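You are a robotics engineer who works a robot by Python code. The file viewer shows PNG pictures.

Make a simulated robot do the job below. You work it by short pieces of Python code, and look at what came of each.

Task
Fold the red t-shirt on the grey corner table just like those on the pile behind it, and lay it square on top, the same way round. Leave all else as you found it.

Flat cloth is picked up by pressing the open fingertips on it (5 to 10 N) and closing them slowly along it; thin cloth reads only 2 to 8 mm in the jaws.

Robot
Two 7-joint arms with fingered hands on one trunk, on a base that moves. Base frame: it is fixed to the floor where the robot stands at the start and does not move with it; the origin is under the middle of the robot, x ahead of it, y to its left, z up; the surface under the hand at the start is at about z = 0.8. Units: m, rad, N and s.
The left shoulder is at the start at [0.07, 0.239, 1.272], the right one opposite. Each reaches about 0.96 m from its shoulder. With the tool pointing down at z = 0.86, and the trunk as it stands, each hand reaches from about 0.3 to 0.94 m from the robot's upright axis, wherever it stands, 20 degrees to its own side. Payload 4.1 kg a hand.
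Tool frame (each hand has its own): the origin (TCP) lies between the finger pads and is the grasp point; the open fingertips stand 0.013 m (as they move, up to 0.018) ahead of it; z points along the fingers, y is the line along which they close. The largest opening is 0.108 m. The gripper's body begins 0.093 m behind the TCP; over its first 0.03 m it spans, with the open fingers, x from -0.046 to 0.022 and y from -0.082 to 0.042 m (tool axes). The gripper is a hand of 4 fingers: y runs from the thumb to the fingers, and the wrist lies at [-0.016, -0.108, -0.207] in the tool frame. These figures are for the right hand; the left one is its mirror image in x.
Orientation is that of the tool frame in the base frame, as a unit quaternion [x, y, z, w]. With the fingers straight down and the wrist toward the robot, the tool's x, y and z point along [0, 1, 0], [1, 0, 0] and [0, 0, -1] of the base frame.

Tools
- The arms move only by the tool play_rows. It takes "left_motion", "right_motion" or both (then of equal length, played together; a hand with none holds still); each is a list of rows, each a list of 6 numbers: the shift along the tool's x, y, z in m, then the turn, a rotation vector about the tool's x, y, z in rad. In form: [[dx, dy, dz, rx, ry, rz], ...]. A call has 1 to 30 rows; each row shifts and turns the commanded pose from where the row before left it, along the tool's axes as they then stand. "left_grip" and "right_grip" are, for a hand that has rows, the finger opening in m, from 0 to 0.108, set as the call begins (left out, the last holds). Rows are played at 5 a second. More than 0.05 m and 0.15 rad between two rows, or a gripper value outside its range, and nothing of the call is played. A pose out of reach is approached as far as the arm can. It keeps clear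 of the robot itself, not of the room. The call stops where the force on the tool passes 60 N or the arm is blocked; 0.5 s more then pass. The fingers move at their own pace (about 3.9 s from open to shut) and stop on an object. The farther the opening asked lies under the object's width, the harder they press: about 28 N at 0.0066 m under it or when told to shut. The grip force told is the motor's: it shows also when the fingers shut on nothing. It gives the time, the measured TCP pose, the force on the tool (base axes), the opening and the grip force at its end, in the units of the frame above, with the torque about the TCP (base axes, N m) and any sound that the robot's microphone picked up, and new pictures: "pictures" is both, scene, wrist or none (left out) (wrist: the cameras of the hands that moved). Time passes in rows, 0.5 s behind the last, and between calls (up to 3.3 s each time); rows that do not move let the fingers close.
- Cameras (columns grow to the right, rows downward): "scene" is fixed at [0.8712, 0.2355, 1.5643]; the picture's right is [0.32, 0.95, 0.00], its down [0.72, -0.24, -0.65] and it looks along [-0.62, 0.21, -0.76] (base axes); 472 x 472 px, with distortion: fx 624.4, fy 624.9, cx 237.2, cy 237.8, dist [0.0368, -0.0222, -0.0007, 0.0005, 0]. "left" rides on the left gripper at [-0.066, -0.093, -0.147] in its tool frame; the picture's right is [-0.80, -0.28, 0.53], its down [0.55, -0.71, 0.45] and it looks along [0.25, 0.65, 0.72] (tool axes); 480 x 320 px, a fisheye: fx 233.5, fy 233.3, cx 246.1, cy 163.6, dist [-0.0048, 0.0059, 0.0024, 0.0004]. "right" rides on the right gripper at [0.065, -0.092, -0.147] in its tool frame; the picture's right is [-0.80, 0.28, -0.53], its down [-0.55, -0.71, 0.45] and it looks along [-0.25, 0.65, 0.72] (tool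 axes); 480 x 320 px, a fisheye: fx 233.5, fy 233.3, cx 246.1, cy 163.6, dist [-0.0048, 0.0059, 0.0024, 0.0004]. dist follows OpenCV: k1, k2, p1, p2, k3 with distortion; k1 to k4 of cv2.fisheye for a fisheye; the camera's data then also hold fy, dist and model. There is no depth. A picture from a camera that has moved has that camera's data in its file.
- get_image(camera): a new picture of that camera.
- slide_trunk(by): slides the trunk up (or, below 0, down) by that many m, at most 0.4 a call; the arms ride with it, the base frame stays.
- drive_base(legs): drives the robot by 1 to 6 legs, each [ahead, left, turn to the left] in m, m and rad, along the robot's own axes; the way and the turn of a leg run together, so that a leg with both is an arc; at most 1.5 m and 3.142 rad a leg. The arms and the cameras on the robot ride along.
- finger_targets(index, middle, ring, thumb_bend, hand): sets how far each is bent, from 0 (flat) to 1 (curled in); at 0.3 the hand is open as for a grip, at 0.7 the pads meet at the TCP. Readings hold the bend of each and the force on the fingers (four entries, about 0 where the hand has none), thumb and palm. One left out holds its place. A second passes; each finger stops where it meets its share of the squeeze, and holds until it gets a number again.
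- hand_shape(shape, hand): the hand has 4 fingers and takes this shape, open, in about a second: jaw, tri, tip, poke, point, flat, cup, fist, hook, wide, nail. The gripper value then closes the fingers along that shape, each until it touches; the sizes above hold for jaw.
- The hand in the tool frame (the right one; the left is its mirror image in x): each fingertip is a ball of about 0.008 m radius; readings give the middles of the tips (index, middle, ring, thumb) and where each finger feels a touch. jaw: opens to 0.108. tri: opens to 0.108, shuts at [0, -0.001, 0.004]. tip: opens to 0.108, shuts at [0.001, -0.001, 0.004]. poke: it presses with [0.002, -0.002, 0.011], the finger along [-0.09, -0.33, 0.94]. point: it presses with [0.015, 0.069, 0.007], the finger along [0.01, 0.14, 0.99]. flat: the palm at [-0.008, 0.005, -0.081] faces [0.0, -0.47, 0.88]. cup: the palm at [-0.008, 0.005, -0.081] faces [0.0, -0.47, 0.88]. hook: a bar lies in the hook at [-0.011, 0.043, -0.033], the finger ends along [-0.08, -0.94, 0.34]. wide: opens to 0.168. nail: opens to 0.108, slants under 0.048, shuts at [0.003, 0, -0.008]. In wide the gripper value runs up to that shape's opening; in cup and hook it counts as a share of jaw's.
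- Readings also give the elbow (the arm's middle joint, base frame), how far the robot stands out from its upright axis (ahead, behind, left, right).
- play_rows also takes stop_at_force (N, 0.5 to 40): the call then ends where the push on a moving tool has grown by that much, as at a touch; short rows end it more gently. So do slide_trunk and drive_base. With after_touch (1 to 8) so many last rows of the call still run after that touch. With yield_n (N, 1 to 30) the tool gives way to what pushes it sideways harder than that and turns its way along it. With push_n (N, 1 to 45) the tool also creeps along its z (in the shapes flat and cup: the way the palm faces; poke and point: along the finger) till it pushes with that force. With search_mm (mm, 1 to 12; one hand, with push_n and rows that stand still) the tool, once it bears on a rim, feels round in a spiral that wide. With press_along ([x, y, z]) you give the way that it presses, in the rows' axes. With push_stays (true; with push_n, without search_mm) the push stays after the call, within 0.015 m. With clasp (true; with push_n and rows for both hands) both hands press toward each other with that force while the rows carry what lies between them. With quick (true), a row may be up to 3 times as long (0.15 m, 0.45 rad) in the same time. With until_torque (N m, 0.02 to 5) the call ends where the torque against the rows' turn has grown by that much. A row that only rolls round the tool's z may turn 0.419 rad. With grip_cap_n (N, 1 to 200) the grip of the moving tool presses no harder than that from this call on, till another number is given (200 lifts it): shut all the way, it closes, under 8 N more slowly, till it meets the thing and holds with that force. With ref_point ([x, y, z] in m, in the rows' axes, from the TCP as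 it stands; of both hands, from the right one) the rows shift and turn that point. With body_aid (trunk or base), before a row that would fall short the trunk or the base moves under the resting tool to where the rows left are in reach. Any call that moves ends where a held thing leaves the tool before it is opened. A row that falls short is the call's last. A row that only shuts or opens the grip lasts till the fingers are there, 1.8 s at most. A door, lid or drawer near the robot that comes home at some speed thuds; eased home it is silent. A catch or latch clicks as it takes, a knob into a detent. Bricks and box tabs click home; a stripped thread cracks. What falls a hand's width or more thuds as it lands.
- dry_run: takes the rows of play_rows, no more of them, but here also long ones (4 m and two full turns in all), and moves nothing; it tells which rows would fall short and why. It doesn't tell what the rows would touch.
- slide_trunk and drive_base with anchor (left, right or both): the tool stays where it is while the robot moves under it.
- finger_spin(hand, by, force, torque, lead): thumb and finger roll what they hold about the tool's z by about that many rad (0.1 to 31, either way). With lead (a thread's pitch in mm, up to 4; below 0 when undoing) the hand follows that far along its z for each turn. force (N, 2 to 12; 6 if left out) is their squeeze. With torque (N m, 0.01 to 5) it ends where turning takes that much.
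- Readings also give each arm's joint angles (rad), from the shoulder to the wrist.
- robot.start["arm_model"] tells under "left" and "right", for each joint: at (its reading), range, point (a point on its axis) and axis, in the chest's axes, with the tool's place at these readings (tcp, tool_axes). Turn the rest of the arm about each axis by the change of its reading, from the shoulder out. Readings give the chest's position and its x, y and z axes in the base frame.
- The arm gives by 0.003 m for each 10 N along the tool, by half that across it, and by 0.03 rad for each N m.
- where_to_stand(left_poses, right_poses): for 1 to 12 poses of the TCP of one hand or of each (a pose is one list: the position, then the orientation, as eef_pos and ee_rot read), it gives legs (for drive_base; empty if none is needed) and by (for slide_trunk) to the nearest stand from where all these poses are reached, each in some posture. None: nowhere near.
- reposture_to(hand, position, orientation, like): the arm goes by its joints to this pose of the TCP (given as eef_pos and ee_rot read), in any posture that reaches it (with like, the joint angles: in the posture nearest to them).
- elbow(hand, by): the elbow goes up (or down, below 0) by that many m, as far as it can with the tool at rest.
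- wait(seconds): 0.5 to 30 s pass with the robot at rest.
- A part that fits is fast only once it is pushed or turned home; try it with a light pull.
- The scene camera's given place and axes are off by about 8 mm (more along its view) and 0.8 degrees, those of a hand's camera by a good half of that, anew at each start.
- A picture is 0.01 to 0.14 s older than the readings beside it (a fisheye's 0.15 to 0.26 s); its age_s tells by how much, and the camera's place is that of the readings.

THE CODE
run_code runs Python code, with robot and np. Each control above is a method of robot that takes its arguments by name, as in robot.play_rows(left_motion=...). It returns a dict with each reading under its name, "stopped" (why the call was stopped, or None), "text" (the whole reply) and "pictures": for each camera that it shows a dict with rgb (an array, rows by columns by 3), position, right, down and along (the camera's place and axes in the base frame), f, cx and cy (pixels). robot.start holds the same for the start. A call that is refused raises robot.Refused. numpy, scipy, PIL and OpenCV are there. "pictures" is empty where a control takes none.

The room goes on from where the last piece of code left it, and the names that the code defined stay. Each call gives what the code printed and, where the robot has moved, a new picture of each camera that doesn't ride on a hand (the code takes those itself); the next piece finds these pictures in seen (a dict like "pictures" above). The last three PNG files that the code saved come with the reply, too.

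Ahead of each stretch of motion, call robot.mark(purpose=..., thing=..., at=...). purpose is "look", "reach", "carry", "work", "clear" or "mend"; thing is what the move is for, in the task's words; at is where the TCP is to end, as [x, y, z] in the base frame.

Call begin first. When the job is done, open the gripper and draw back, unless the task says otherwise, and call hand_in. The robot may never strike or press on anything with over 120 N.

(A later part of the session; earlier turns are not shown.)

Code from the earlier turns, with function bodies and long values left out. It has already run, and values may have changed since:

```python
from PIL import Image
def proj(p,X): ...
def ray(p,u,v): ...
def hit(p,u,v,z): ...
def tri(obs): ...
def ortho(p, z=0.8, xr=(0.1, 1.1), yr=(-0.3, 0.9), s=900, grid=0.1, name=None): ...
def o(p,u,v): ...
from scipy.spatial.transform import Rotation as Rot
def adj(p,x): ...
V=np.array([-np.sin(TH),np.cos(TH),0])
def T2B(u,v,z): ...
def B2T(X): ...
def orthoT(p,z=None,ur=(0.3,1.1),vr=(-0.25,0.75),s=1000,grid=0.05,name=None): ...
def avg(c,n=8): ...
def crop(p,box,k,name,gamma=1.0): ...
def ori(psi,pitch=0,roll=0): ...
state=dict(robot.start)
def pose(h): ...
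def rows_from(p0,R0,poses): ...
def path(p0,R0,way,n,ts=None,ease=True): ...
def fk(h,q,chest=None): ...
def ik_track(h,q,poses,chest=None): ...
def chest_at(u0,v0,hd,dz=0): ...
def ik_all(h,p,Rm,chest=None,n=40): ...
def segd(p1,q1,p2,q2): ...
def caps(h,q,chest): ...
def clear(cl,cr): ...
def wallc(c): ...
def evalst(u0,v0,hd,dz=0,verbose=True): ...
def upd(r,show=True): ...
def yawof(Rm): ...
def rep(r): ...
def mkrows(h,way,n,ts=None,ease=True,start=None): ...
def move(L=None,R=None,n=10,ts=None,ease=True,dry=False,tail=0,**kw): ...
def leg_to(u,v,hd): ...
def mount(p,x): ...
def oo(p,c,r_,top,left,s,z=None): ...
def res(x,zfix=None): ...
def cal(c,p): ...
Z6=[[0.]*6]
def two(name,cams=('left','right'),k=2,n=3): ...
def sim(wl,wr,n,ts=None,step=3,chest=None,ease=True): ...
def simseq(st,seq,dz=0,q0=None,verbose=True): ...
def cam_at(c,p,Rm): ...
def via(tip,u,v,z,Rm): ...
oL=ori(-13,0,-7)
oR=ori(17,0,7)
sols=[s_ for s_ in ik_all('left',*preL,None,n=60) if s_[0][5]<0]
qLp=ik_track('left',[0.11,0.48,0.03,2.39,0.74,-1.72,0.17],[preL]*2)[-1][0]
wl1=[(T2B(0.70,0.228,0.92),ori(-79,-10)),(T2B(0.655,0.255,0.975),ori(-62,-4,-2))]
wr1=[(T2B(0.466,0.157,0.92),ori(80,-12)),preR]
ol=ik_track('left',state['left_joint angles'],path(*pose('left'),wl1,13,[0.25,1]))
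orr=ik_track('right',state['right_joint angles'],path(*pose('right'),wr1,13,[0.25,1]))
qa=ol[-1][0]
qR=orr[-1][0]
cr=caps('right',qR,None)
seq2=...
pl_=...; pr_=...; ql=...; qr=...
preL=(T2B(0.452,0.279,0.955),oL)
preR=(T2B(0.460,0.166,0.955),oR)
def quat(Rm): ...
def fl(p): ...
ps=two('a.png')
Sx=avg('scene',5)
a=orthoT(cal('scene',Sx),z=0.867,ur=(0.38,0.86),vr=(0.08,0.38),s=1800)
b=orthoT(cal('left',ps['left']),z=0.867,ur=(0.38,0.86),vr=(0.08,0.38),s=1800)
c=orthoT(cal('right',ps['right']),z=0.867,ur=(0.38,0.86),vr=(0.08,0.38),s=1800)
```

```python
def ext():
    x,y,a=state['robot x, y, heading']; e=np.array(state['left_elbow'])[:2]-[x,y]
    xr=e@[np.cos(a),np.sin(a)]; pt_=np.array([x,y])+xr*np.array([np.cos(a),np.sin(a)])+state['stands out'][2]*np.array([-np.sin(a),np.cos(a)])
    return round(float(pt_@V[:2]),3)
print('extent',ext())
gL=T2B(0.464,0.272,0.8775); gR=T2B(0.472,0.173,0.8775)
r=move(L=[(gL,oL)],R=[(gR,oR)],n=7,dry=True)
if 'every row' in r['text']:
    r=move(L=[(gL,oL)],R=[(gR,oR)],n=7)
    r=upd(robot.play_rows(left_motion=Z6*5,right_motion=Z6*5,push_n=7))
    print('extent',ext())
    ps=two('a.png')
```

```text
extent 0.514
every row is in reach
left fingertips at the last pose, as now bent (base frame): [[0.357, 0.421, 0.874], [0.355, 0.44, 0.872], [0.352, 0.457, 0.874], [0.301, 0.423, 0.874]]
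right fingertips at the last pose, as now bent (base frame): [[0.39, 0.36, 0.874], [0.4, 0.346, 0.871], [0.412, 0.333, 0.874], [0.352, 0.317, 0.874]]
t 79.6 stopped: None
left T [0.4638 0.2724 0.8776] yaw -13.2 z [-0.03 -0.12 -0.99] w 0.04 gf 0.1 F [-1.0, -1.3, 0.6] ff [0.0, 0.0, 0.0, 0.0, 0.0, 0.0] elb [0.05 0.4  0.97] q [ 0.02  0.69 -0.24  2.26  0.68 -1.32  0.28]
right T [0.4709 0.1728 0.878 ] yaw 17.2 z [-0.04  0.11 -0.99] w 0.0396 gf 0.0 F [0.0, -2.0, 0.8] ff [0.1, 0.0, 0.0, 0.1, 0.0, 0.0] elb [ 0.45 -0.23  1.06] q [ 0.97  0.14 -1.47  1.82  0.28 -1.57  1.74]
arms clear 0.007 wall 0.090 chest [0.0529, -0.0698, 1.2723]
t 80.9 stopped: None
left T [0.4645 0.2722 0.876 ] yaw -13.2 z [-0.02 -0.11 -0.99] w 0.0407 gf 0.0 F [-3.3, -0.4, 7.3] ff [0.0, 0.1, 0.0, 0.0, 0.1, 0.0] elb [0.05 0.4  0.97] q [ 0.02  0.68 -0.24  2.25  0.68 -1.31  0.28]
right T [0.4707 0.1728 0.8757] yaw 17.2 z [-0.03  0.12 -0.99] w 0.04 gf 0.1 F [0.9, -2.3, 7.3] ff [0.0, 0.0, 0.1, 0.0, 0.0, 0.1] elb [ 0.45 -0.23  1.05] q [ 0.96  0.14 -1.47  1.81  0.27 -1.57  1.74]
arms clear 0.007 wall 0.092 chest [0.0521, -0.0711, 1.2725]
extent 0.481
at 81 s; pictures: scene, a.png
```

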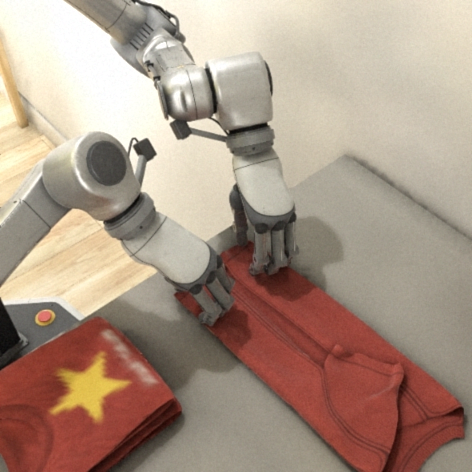

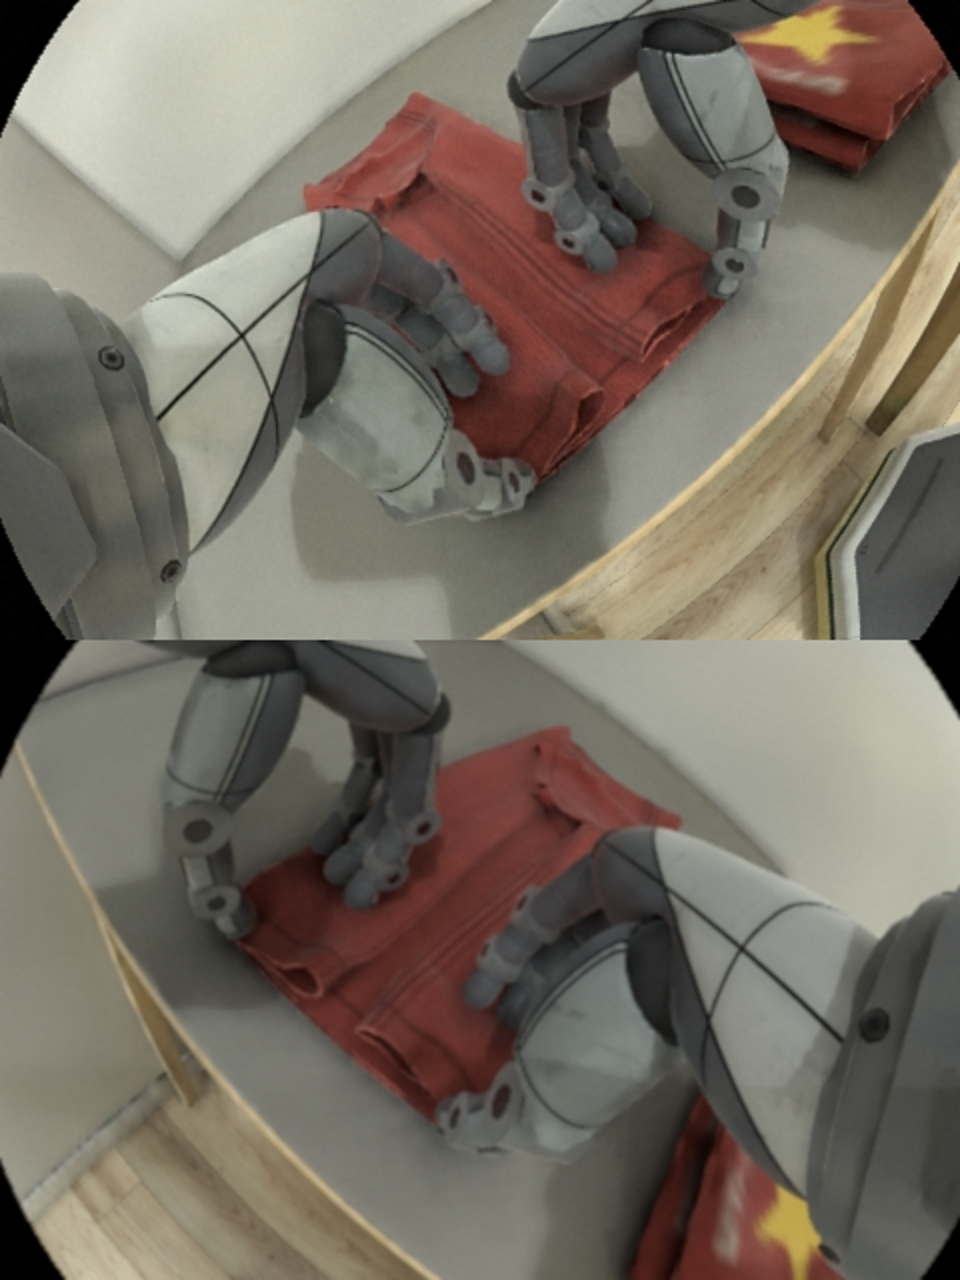

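```python
r=upd(robot.play_rows(left_motion=Z6*8,right_motion=Z6*8,push_n=7,left_grip=0.0,right_grip=0.0))
ps=two('a.png'); Sx=avg('scene',5)
orthoT(cal('scene',Sx),z=0.867,ur=(0.38,0.86),vr=(0.08,0.38),s=1800,name='b.png');
```

```text
t 85.1 stopped: None
left T [0.4649 0.2707 0.8767] yaw -13.2 z [-0.02 -0.12 -0.99] w 0.0 gf 28.6 F [-2.3, -2.6, 6.9] ff [0.1, 0.1, 0.0, 0.1, 0.0, 0.0] elb [0.05 0.4  0.97] q [ 0.02  0.68 -0.24  2.26  0.68 -1.31  0.28]
right T [0.4702 0.1733 0.876 ] yaw 17.2 z [-0.04  0.12 -0.99] w 0.0 gf 28.6 F [-0.4, -1.5, 6.7] ff [0.0, 0.1, 0.0, 0.0, 0.1, 0.0] elb [ 0.45 -0.23  1.05] q [ 0.96  0.14 -1.47  1.81  0.27 -1.57  1.74]
arms clear 0.006 wall 0.092 chest [0.0521, -0.0712, 1.2724]
at 85 s; pictures: scene, a.png, b.png
```

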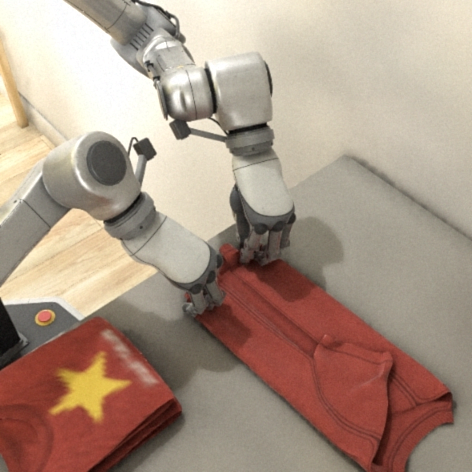

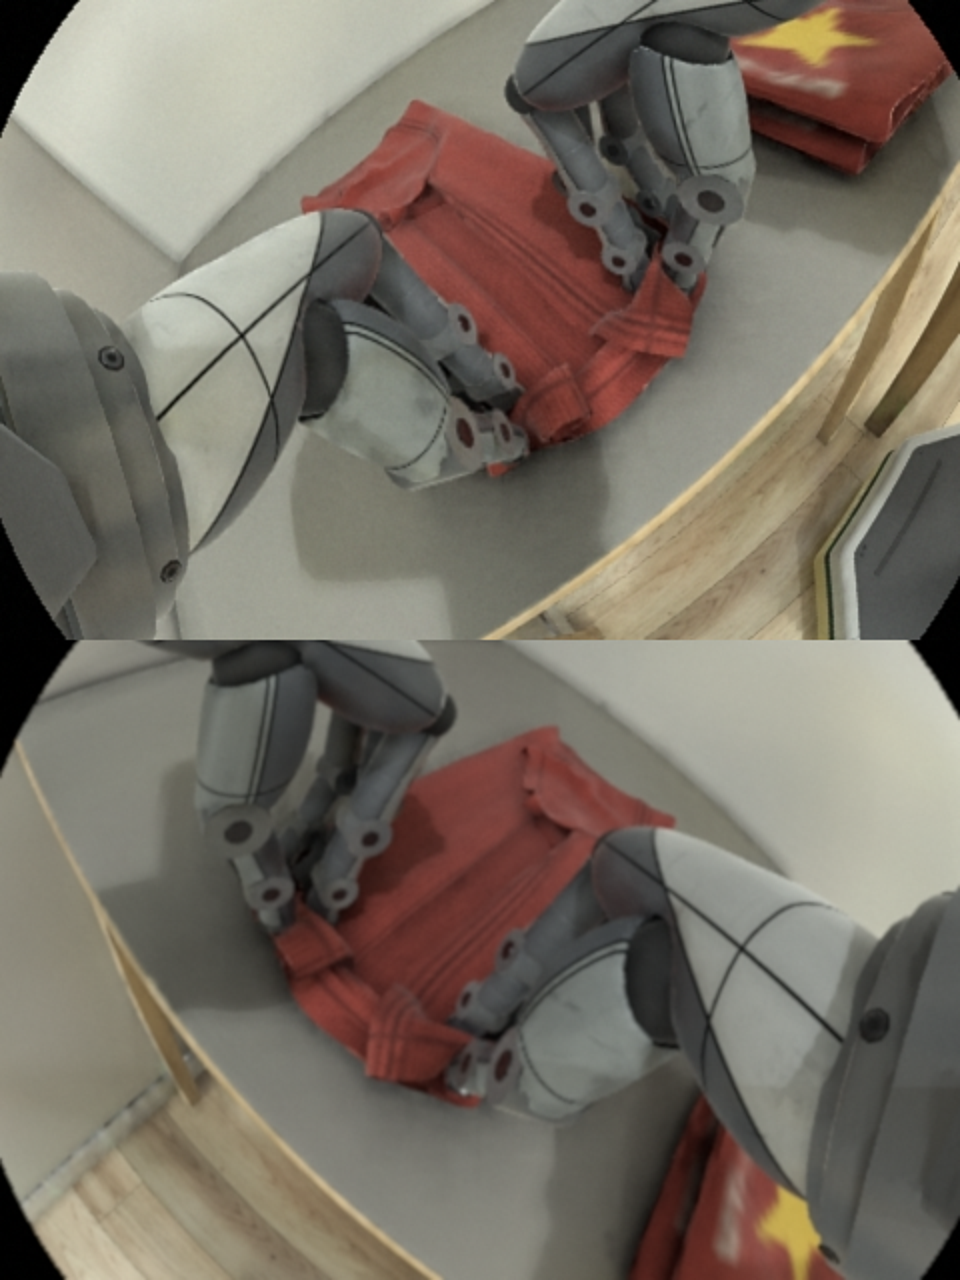

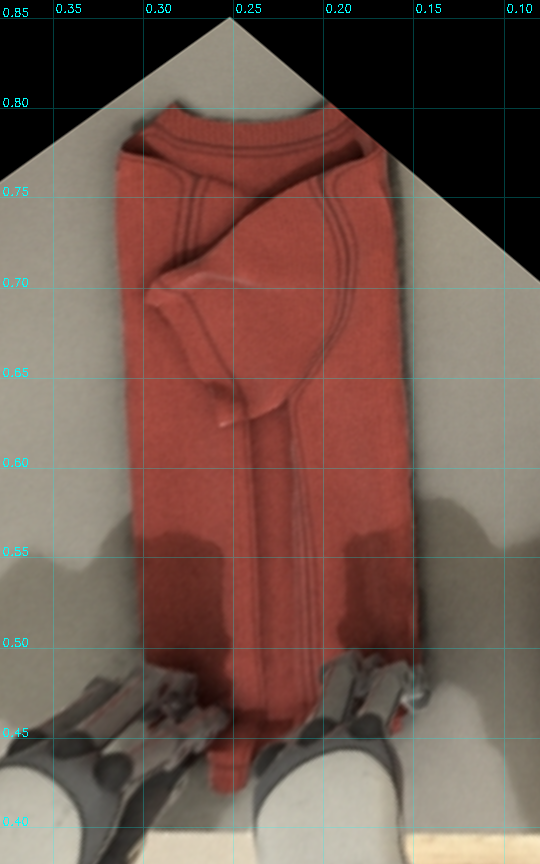

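```python
def pair(u,z,pitch=0,sep=0.098,yl=-12,yr=18):
    vc=0.222+(u-0.467)*0.053
    return (T2B(u-0.0026,vc+sep/2,z),ori(yl,pitch,-7)),(T2B(u+0.0026,vc-sep/2,z),ori(yr,pitch,7))
W=[pair(0.478,0.915),pair(0.525,0.968),pair(0.60,0.993)]
wl=[w[0] for w in W]; wr=[w[1] for w in W]
r=move(L=wl,R=wr,n=11,dry=True); sim(wl,wr,11)
if 'every row' in r['text']:
    robot.mark(purpose='work',thing='red t-shirt',at=fl(pair(0.725,0.90)[0][0]))
    r=move(L=wl,R=wr,n=11); print(ext())
    ps=two('a.png'); Sx=avg('scene',5)
    orthoT(cal('scene',Sx),z=0.867,ur=(0.38,0.86),vr=(0.08,0.38),s=1800,name='b.png');
```

```text
every row is in reach
left fingertips at the last pose, as now bent (base frame): [[0.454, 0.473, 0.984], [0.452, 0.493, 0.983], [0.446, 0.509, 0.984], [0.438, 0.48, 0.984]]
right fingertips at the last pose, as now bent (base frame): [[0.49, 0.403, 0.986], [0.504, 0.391, 0.985], [0.511, 0.372, 0.986], [0.484, 0.387, 0.987]]
L [0.064 0.405 0.978] [ 0.1  0.7 -0.2  2.3  0.7 -1.4  0.3] 0.0 R [ 0.45 -0.23  1.07] [ 1.   0.1 -1.4  1.8  0.3 -1.6  1.7] 0.0 arms 0.006 wall 0.085
L [0.113 0.418 0.996] [ 0.2  0.7 -0.2  2.3  0.8 -1.5  0.4] 0.0 R [ 0.47 -0.23  1.1 ] [ 1.1  0.2 -1.3  1.8  0.4 -1.6  1.6] 0.0 arms 0.006 wall 0.072
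L [0.17  0.419 1.015] [ 0.4  0.7 -0.2  2.1  0.8 -1.5  0.4] 0.0 R [ 0.49 -0.23  1.12] [ 1.1  0.2 -1.3  1.8  0.5 -1.5  1.6] 0.0 arms 0.006 wall 0.071
L [0.21  0.412 1.029] [ 0.5  0.7 -0.2  2.   0.8 -1.5  0.4] 0.0 R [ 0.49 -0.23  1.14] [ 1.2  0.2 -1.2  1.7  0.6 -1.5  1.5] 0.0 arms 0.006 wall 0.078
t 87.9 stopped: None
left T [0.5973 0.2794 0.9874] yaw -11.7 z [-0.03 -0.12 -0.99] w 0.0 gf 28.0 F [0.5, -1.3, -2.8] ff [0.1, 0.0, 0.1, 0.1, 0.0, 0.0] elb [0.21 0.42 1.03] q [ 0.47  0.71 -0.26  2.03  0.84 -1.49  0.37]
right T [0.603  0.1805 0.99  ] yaw 17.7 z [-0.04  0.11 -0.99] w 0.0 gf 28.1 F [-0.9, 0.4, -1.0] ff [0.0, 0.0, 0.0, 0.1, 0.1, 0.0] elb [ 0.49 -0.23  1.14] q [ 1.17  0.22 -1.21  1.68  0.54 -1.49  1.5 ]
arms clear 0.006 wall 0.074 chest [0.0547, -0.0687, 1.2714]
0.497
at 91 s; pictures: scene, a.png, b.png
```

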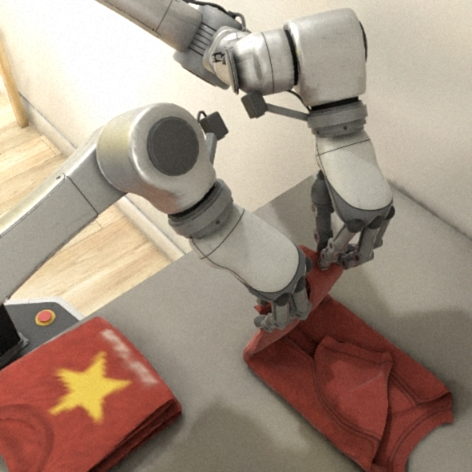

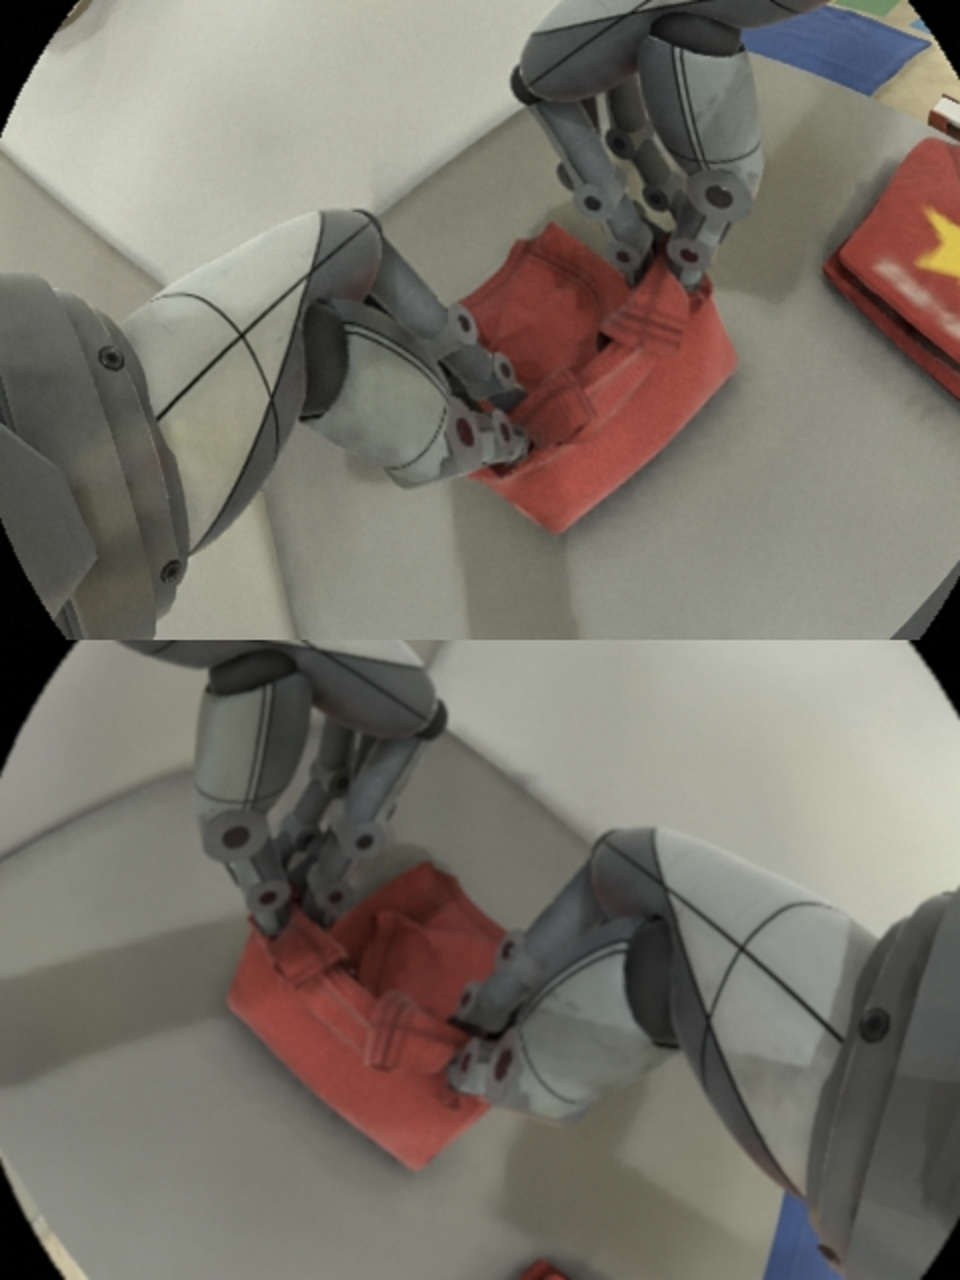

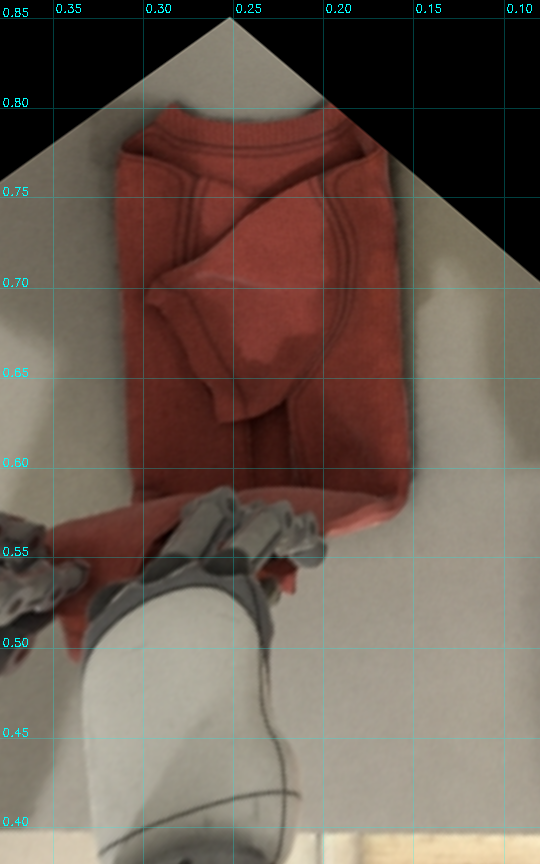

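```python
W=[pair(0.672,0.972,-3),pair(0.712,0.93,-6),pair(0.724,0.902,-8)]
wl=[w[0] for w in W]; wr=[w[1] for w in W]
r=move(L=wl,R=wr,n=11,dry=True); sim(wl,wr,11)
if 'every row' in r['text']:
    r=move(L=wl,R=wr,n=11); print(ext())
    ps=two('a.png'); Sx=avg('scene',5)
    a=orthoT(cal('scene',Sx),z=0.872,ur=(0.52,0.86),vr=(0.10,0.38),s=1800)
    b=orthoT(cal('left',ps['left']),z=0.872,ur=(0.52,0.86),vr=(0.10,0.38),s=1800)
    c=orthoT(cal('right',ps['right']),z=0.872,ur=(0.52,0.86),vr=(0.10,0.38),s=1800)
    Image.fromarray(np.concatenate([a,b,c],1)).save('b.png')
```

```text
every row is in reach
left fingertips at the last pose, as now bent (base frame): [[0.567, 0.525, 0.898], [0.565, 0.545, 0.896], [0.558, 0.56, 0.898], [0.55, 0.531, 0.9]]
right fingertips at the last pose, as now bent (base frame): [[0.602, 0.455, 0.898], [0.617, 0.443, 0.897], [0.623, 0.424, 0.898], [0.596, 0.439, 0.901]]
L [0.231 0.41  1.035] [ 0.5  0.7 -0.3  1.9  0.9 -1.5  0.3] 0.0 R [ 0.5  -0.22  1.14] [ 1.2  0.2 -1.2  1.6  0.6 -1.4  1.4] 0.0 arms 0.004 wall 0.08
L [0.269 0.393 1.049] [ 0.6  0.6 -0.3  1.7  0.9 -1.4  0.3] 0.0 R [ 0.5  -0.21  1.15] [ 1.2  0.2 -1.2  1.4  0.7 -1.3  1.3] 0.0 arms 0.002 wall 0.097
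L [0.3   0.371 1.057] [ 0.7  0.6 -0.4  1.5  0.8 -1.4  0.2] 0.0 R [ 0.49 -0.19  1.15] [ 1.2  0.1 -1.2  1.1  0.7 -1.2  1.2] 0.0 arms -0.002 wall 0.119
L [0.316 0.356 1.06 ] [ 0.8  0.5 -0.4  1.3  0.8 -1.3  0.1] 0.0 R [ 0.48 -0.16  1.15] [ 1.2  0.1 -1.2  0.9  0.8 -1.1  1.1] 0.0 arms -0.006 wall 0.134
t 97.5 stopped: None
left T [0.722  0.285  0.9024] yaw -11.2 z [-0.16 -0.09 -0.98] w 0.0 gf 27.6 F [0.2, -1.7, 0.3] ff [0.0, 0.2, 0.1, 0.0, 0.0, 0.1] elb [0.31 0.36 1.06] q [ 0.75  0.55 -0.44  1.37  0.84 -1.32  0.16]
right T [0.7277 0.1869 0.9025] yaw 17.2 z [-0.16  0.07 -0.98] w 0.0 gf 27.8 F [-1.5, 0.7, -0.2] ff [0.1, 0.1, 0.0, 0.0, 0.1, 0.0] elb [ 0.48 -0.17  1.14] q [ 1.23  0.07 -1.2   0.98  0.77 -1.1   1.13]
arms clear -0.006 wall 0.132 chest [0.0554, -0.0685, 1.2714]
0.443
at 98 s; pictures: scene, a.png, b.png
```

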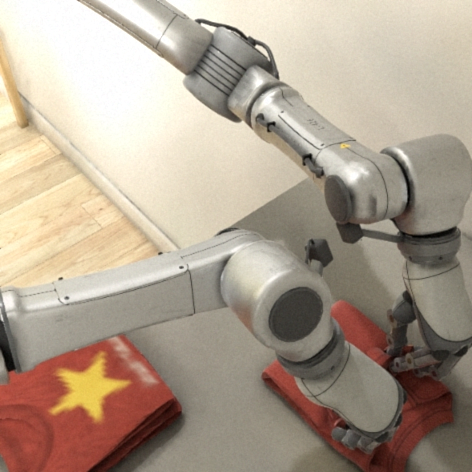

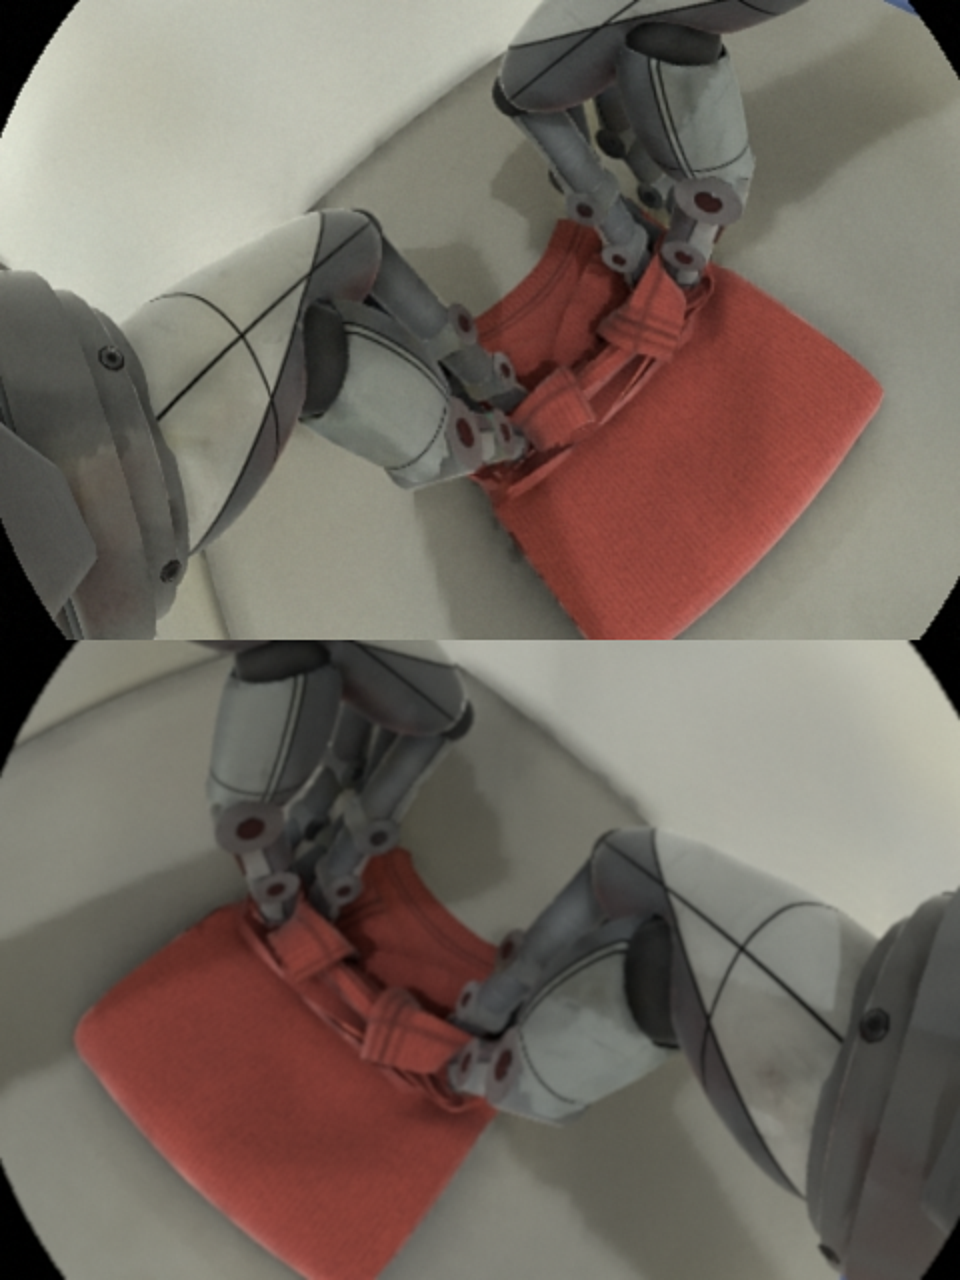

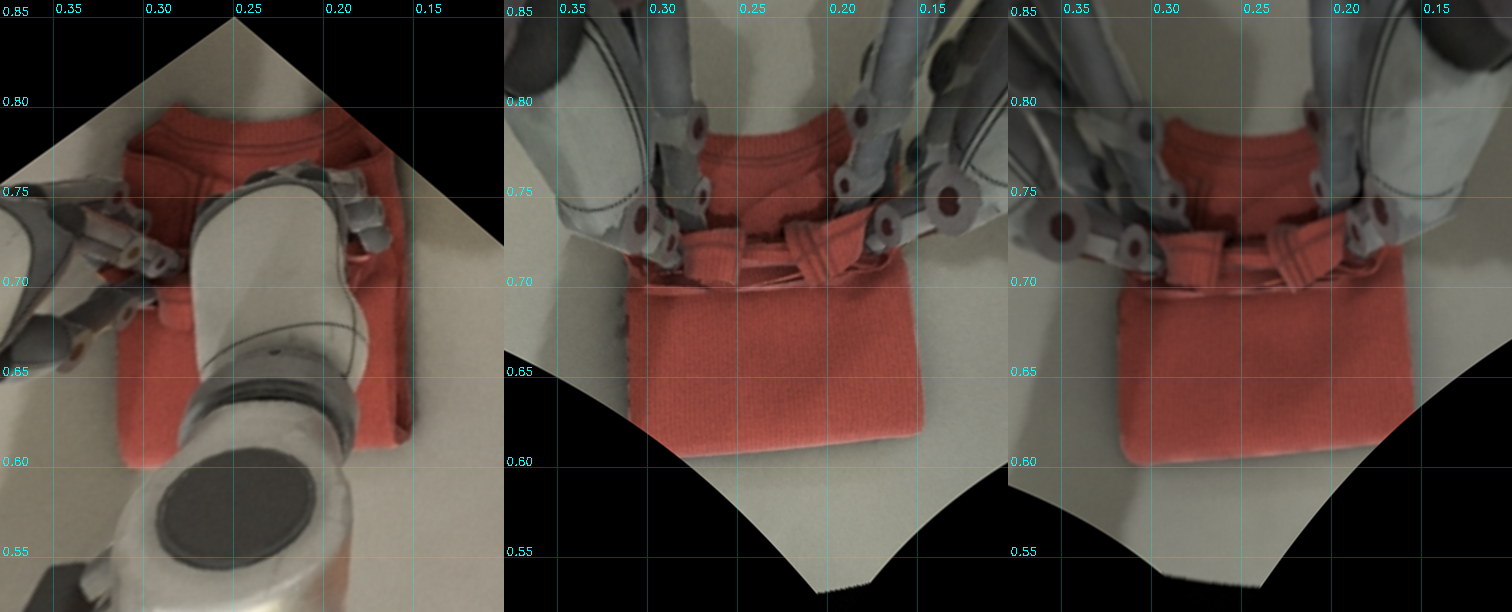

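```python
pl,pr=cal('left',ps['left']),cal('right',ps['right'])
for a,b in [((597,418),(293,338)),((672,357),(385,426)),((565,367),(356,313)),((600,325),(385,352))]:
    X,e=tri([o(pl,*a),o(pr,*b)]); print(np.round(B2T(X),3),e)
tL=[0.0019,-0.0286,0.0032]; tR=[-0.0018,-0.028,0.0023]
def thumbs(u,z,pitch,sep=0.108):
    vc=0.222+(u-0.467)*0.053
    return via(tL,u-0.003,vc+sep/2,z,ori(-10,pitch,-7)),via(tR,u+0.003,vc-sep/2,z,ori(16,pitch,7))
W=[thumbs(0.692,0.903,2,0.116),thumbs(0.688,0.893,10,0.116)]
wl=[w[0] for w in W]; wr=[w[1] for w in W]; print([np.round(B2T(w[0]),3) for w in wl+wr])
r=move(L=wl,R=wr,n=9,ts=[0.65,1],ease=False,dry=True)
if 'every row' in r['text']:
    r=move(L=wl,R=wr,n=9,ts=[0.65,1],ease=False,left_grip=0.04,right_grip=0.04)
    ps=two('a.png')
```

```text
[0.685 0.251 0.924] [array([0.5, 0.5]), array([ 0.4, -0.5])]
[0.696 0.211 0.887] [array([-0.8, -0.9]), array([-0.9,  0.9])]
[0.713 0.248 0.911] [array([0., 0.]), array([ 0., -0.])]
[0.709 0.228 0.921] [array([3. , 2.5]), array([ 2.3, -3.2])]
[array([0.717, 0.286, 0.907]), array([0.712, 0.285, 0.901]), array([0.721, 0.185, 0.906]), array([0.717, 0.185, 0.9  ])]
every row is in reach
left fingertips at the last pose, as now bent (base frame): [[0.559, 0.522, 0.898], [0.557, 0.542, 0.896], [0.549, 0.557, 0.898], [0.542, 0.527, 0.896]]
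right fingertips at the last pose, as now bent (base frame): [[0.594, 0.449, 0.898], [0.608, 0.437, 0.897], [0.614, 0.418, 0.897], [0.588, 0.434, 0.896]]
t 100.6 stopped: None
left T [0.7107 0.2856 0.9009] yaw -10.9 z [ 0.15 -0.15 -0.98] w 0.0407 gf 0.1 F [0.6, 0.2, -1.0] ff [0.0, 0.0, 0.0, 0.0, 0.0, 0.0] elb [0.24 0.37 1.01] q [ 0.52  0.56 -0.35  1.6   0.7  -1.05  0.19]
right T [0.7167 0.1845 0.9003] yaw 17.3 z [ 0.13  0.16 -0.98] w 0.0407 gf 0.1 F [0.1, -1.3, 0.4] ff [0.0, 0.0, 0.0, 0.1, 0.0, 0.0] elb [ 0.47 -0.22  1.1 ] q [ 1.1   0.15 -1.3   1.24  0.29 -1.08  1.46]
arms clear 0.013 wall 0.122 chest [0.055, -0.0687, 1.2719]
at 102 s; pictures: scene, a.png
```

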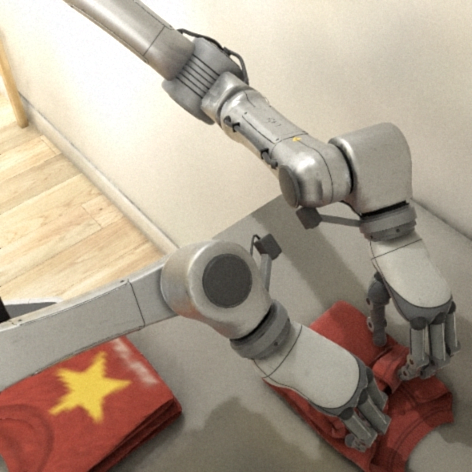

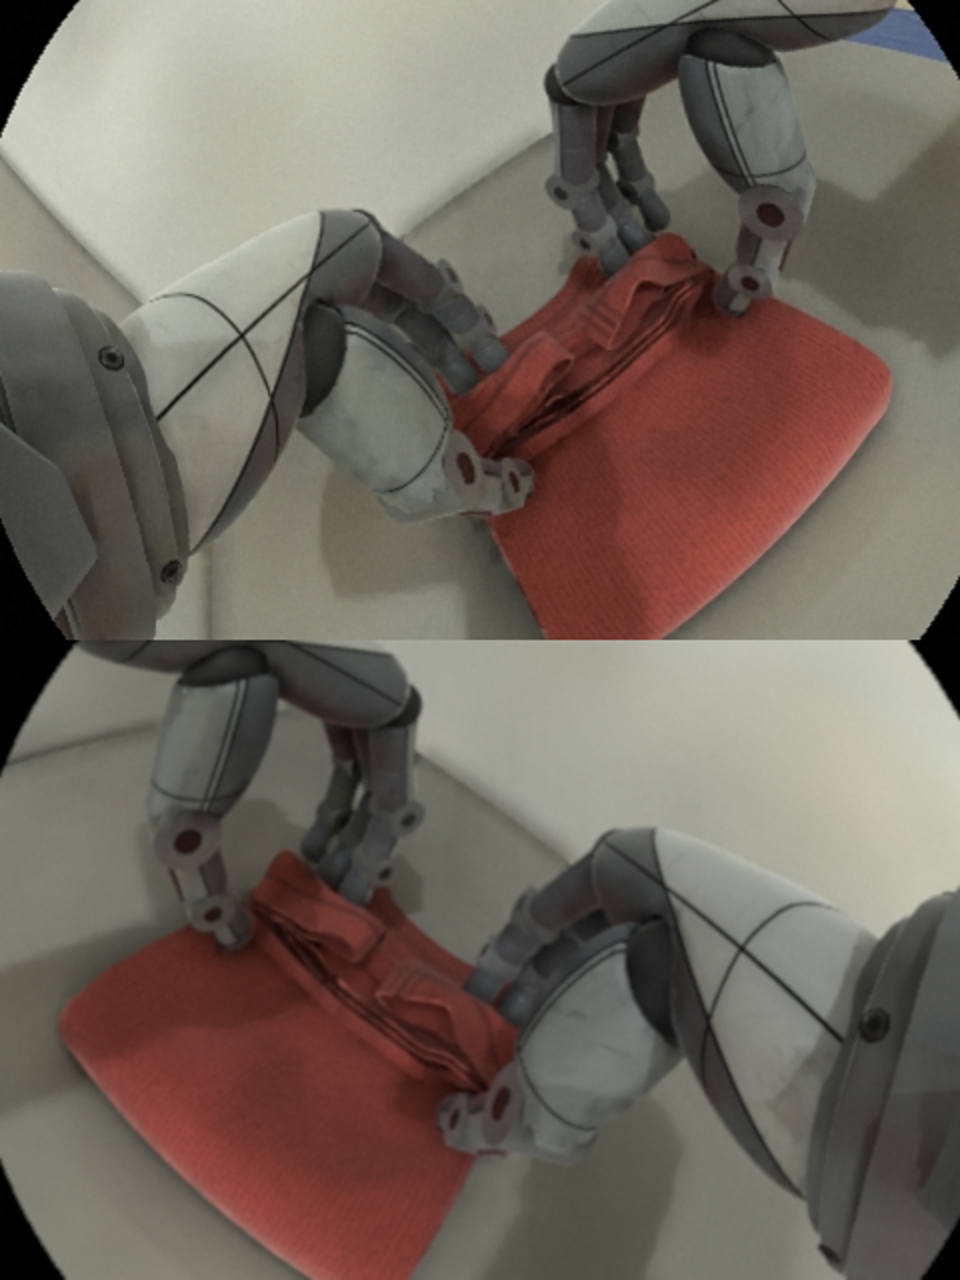

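```python
rep(state)
ps=two('a.png',n=6)
pl,pr=cal('left',ps['left']),cal('right',ps['right'])
crop(ps['left'],(200,90,400,270),5,'b.png',0.8)
crop(ps['right'],(90,80,290,270),5,'c.png',0.8)
for a,b in [((574,360),(358,322)),((612,347),(378,355))]:
    X,e=tri([o(pl,*a),o(pr,*b)]); print(np.round(B2T(X),3),e)
for h in ('left','right'):
    p,Rm=pose(h); print(h,[np.round(B2T(p+Rm@np.array(t)),3) for t in state[h+'_fingertips']])
```

```text
t 100.6 stopped: None
left T [0.7107 0.2856 0.9009] yaw -10.9 z [ 0.15 -0.15 -0.98] w 0.0407 gf 0.1 F [0.6, 0.2, -1.0] ff [0.0, 0.0, 0.0, 0.0, 0.0, 0.0] elb [0.24 0.37 1.01] q [ 0.52  0.56 -0.35  1.6   0.7  -1.05  0.19]
right T [0.7167 0.1845 0.9003] yaw 17.3 z [ 0.13  0.16 -0.98] w 0.0407 gf 0.1 F [0.1, -1.3, 0.4] ff [0.0, 0.0, 0.0, 0.1, 0.0, 0.0] elb [ 0.47 -0.22  1.1 ] q [ 1.1   0.15 -1.3   1.24  0.29 -1.08  1.46]
arms clear 0.013 wall 0.122 chest [0.055, -0.0687, 1.2719]
[0.704 0.243 0.904] [array([0.4, 0.5]), array([ 0.4, -0.6])]
[0.7   0.229 0.903] [array([0.3, 0.3]), array([ 0.3, -0.4])]
left [array([0.736, 0.272, 0.902]), array([0.739, 0.291, 0.9  ]), array([0.743, 0.308, 0.903]), array([0.684, 0.292, 0.893])]
right [array([0.741, 0.201, 0.902]), array([0.746, 0.183, 0.9  ]), array([0.751, 0.166, 0.901]), array([0.691, 0.176, 0.892])]
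at 107 s; pictures: a.png, b.png, c.png
```

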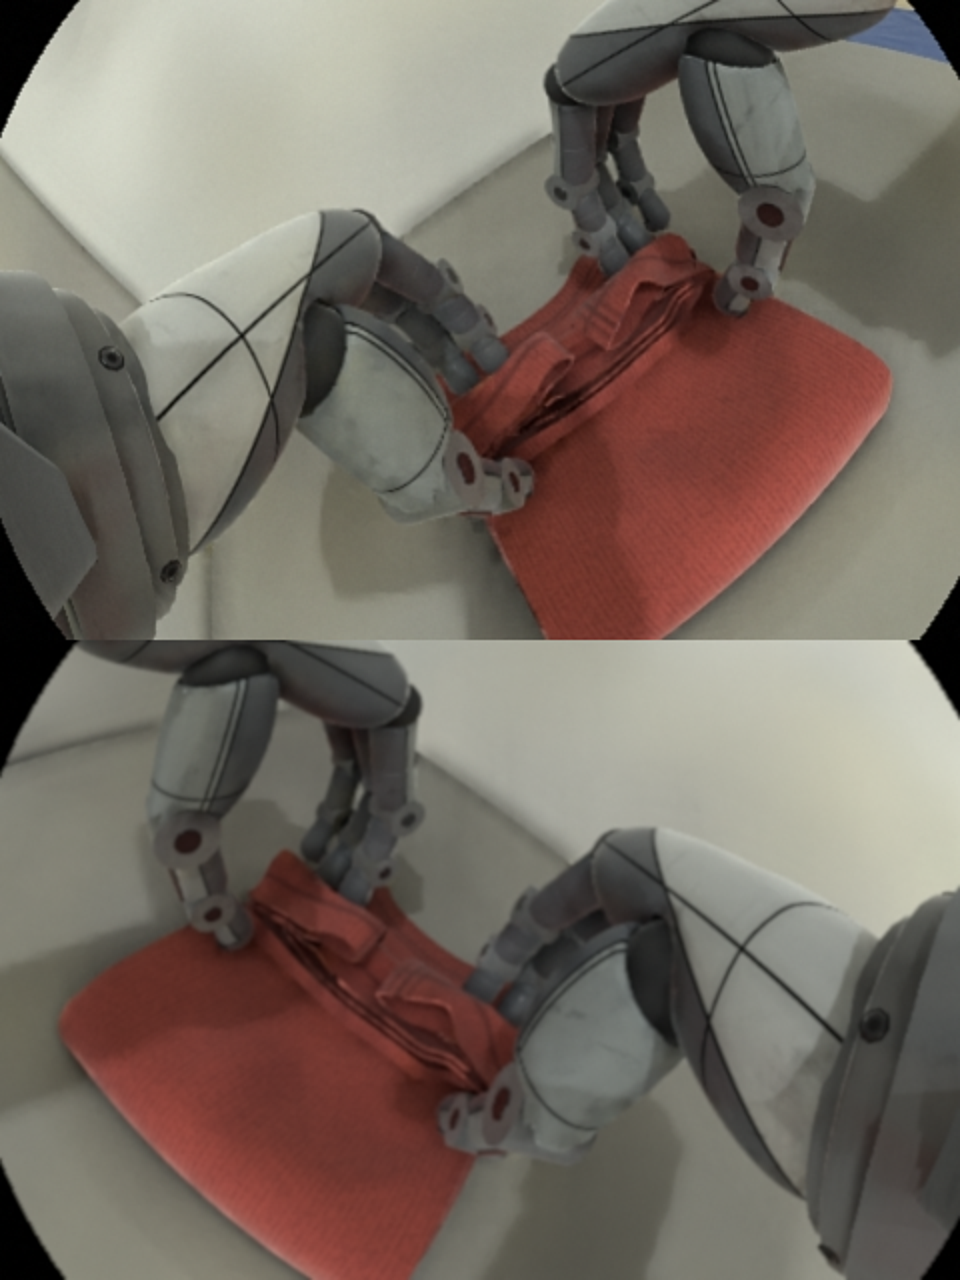

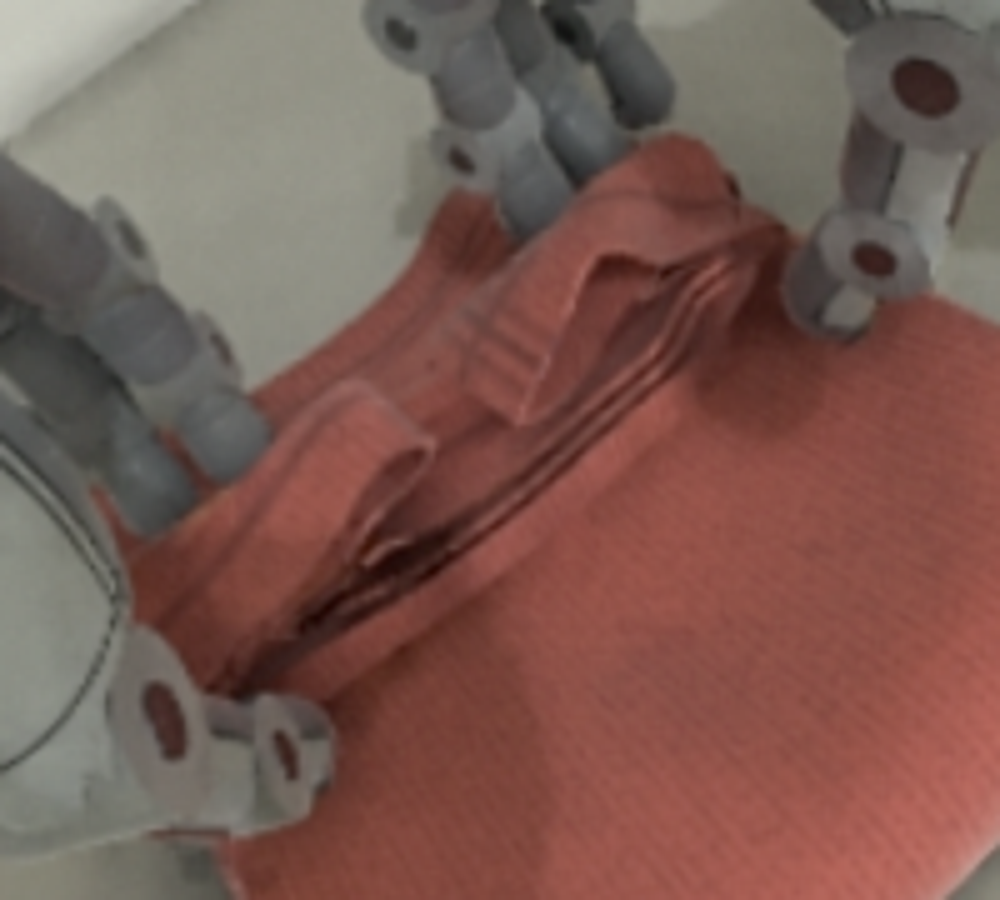

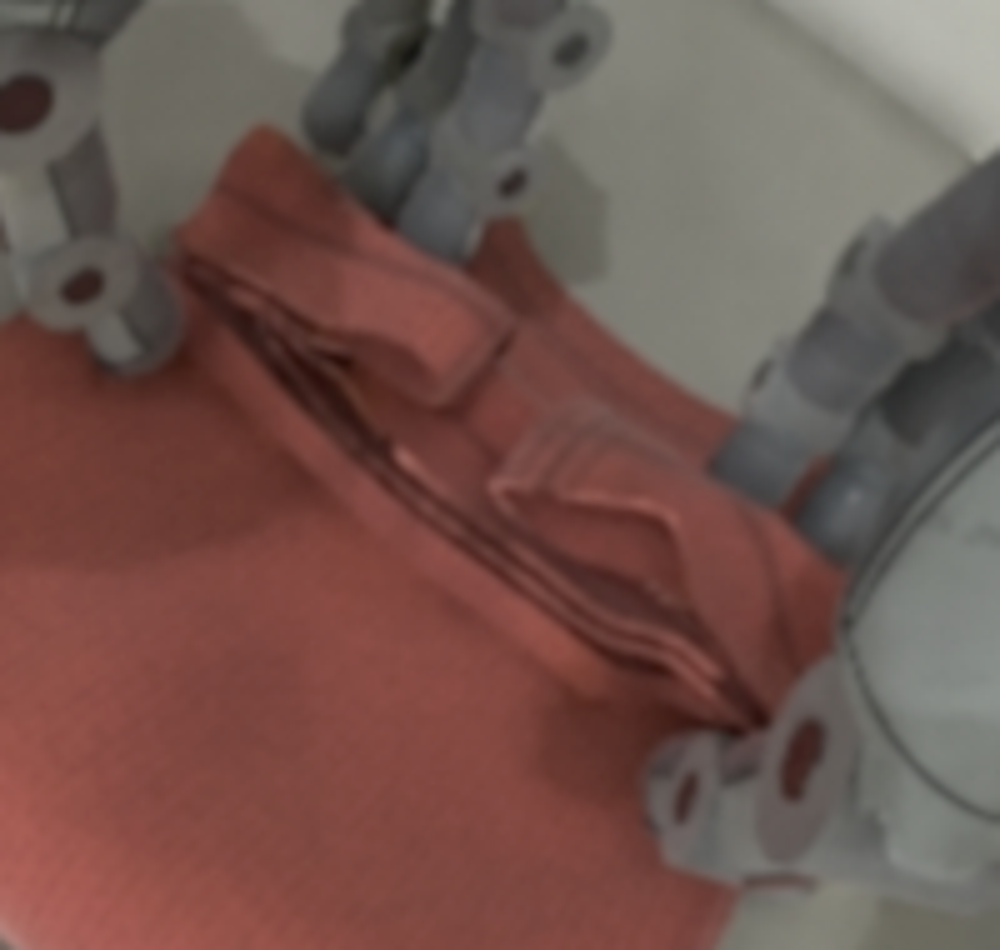

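```python
tL=state['left_fingertips'][3]; tR=state['right_fingertips'][3]
W=[thumbs(0.725,0.892,16,0.114),thumbs(0.765,0.891,20,0.112)]
wl=[w[0] for w in W]; wr=[w[1] for w in W]
r=move(L=wl,R=wr,n=9,dry=True)
if 'every row' in r['text']:
    robot.mark(purpose='work',thing='red t-shirt',at=fl(wl[-1][0]))
    r=move(L=wl,R=wr,n=9)
    ps=two('a.png'); Sx=avg('scene',5)
    def tri_view(name,z=0.875,ur=(0.52,0.86),vr=(0.10,0.38),s=1800):
        ims=[orthoT(cal(c,p),z=z,ur=ur,vr=vr,s=s) for c,p in (('scene',Sx),('left',ps['left']),('right',ps['right']))]
        Image.fromarray(np.concatenate(ims,1)).save(name)
    tri_view('b.png')
```

```text
every row is in reach
left fingertips at the last pose, as now bent (base frame): [[0.65, 0.557, 0.911], [0.647, 0.575, 0.909], [0.644, 0.592, 0.911], [0.598, 0.557, 0.892]]
right fingertips at the last pose, as now bent (base frame): [[0.679, 0.496, 0.912], [0.691, 0.481, 0.91], [0.702, 0.467, 0.911], [0.645, 0.455, 0.892]]
t 109.1 stopped: None
left T [0.7869 0.2871 0.9049] yaw -12.5 z [ 0.31 -0.18 -0.93] w 0.0407 gf 0.1 F [-1.3, -0.3, 0.7] ff [0.0, 0.1, 0.1, 0.0, 0.0, 0.0] elb [0.28 0.34 1.02] q [ 0.63  0.49 -0.34  1.36  0.75 -0.79  0.03]
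right T [0.7916 0.1908 0.9046] yaw 18.6 z [ 0.29  0.21 -0.93] w 0.0407 gf 0.0 F [-0.7, -1.4, 0.4] ff [0.1, 0.0, 0.0, 0.0, 0.1, 0.0] elb [ 0.47 -0.19  1.11] q [ 1.12  0.09 -1.32  0.94  0.12 -0.82  1.54]
arms clear 0.020 wall 0.145 chest [0.0554, -0.0686, 1.2712]
at 109 s; pictures: scene, a.png, b.png
```

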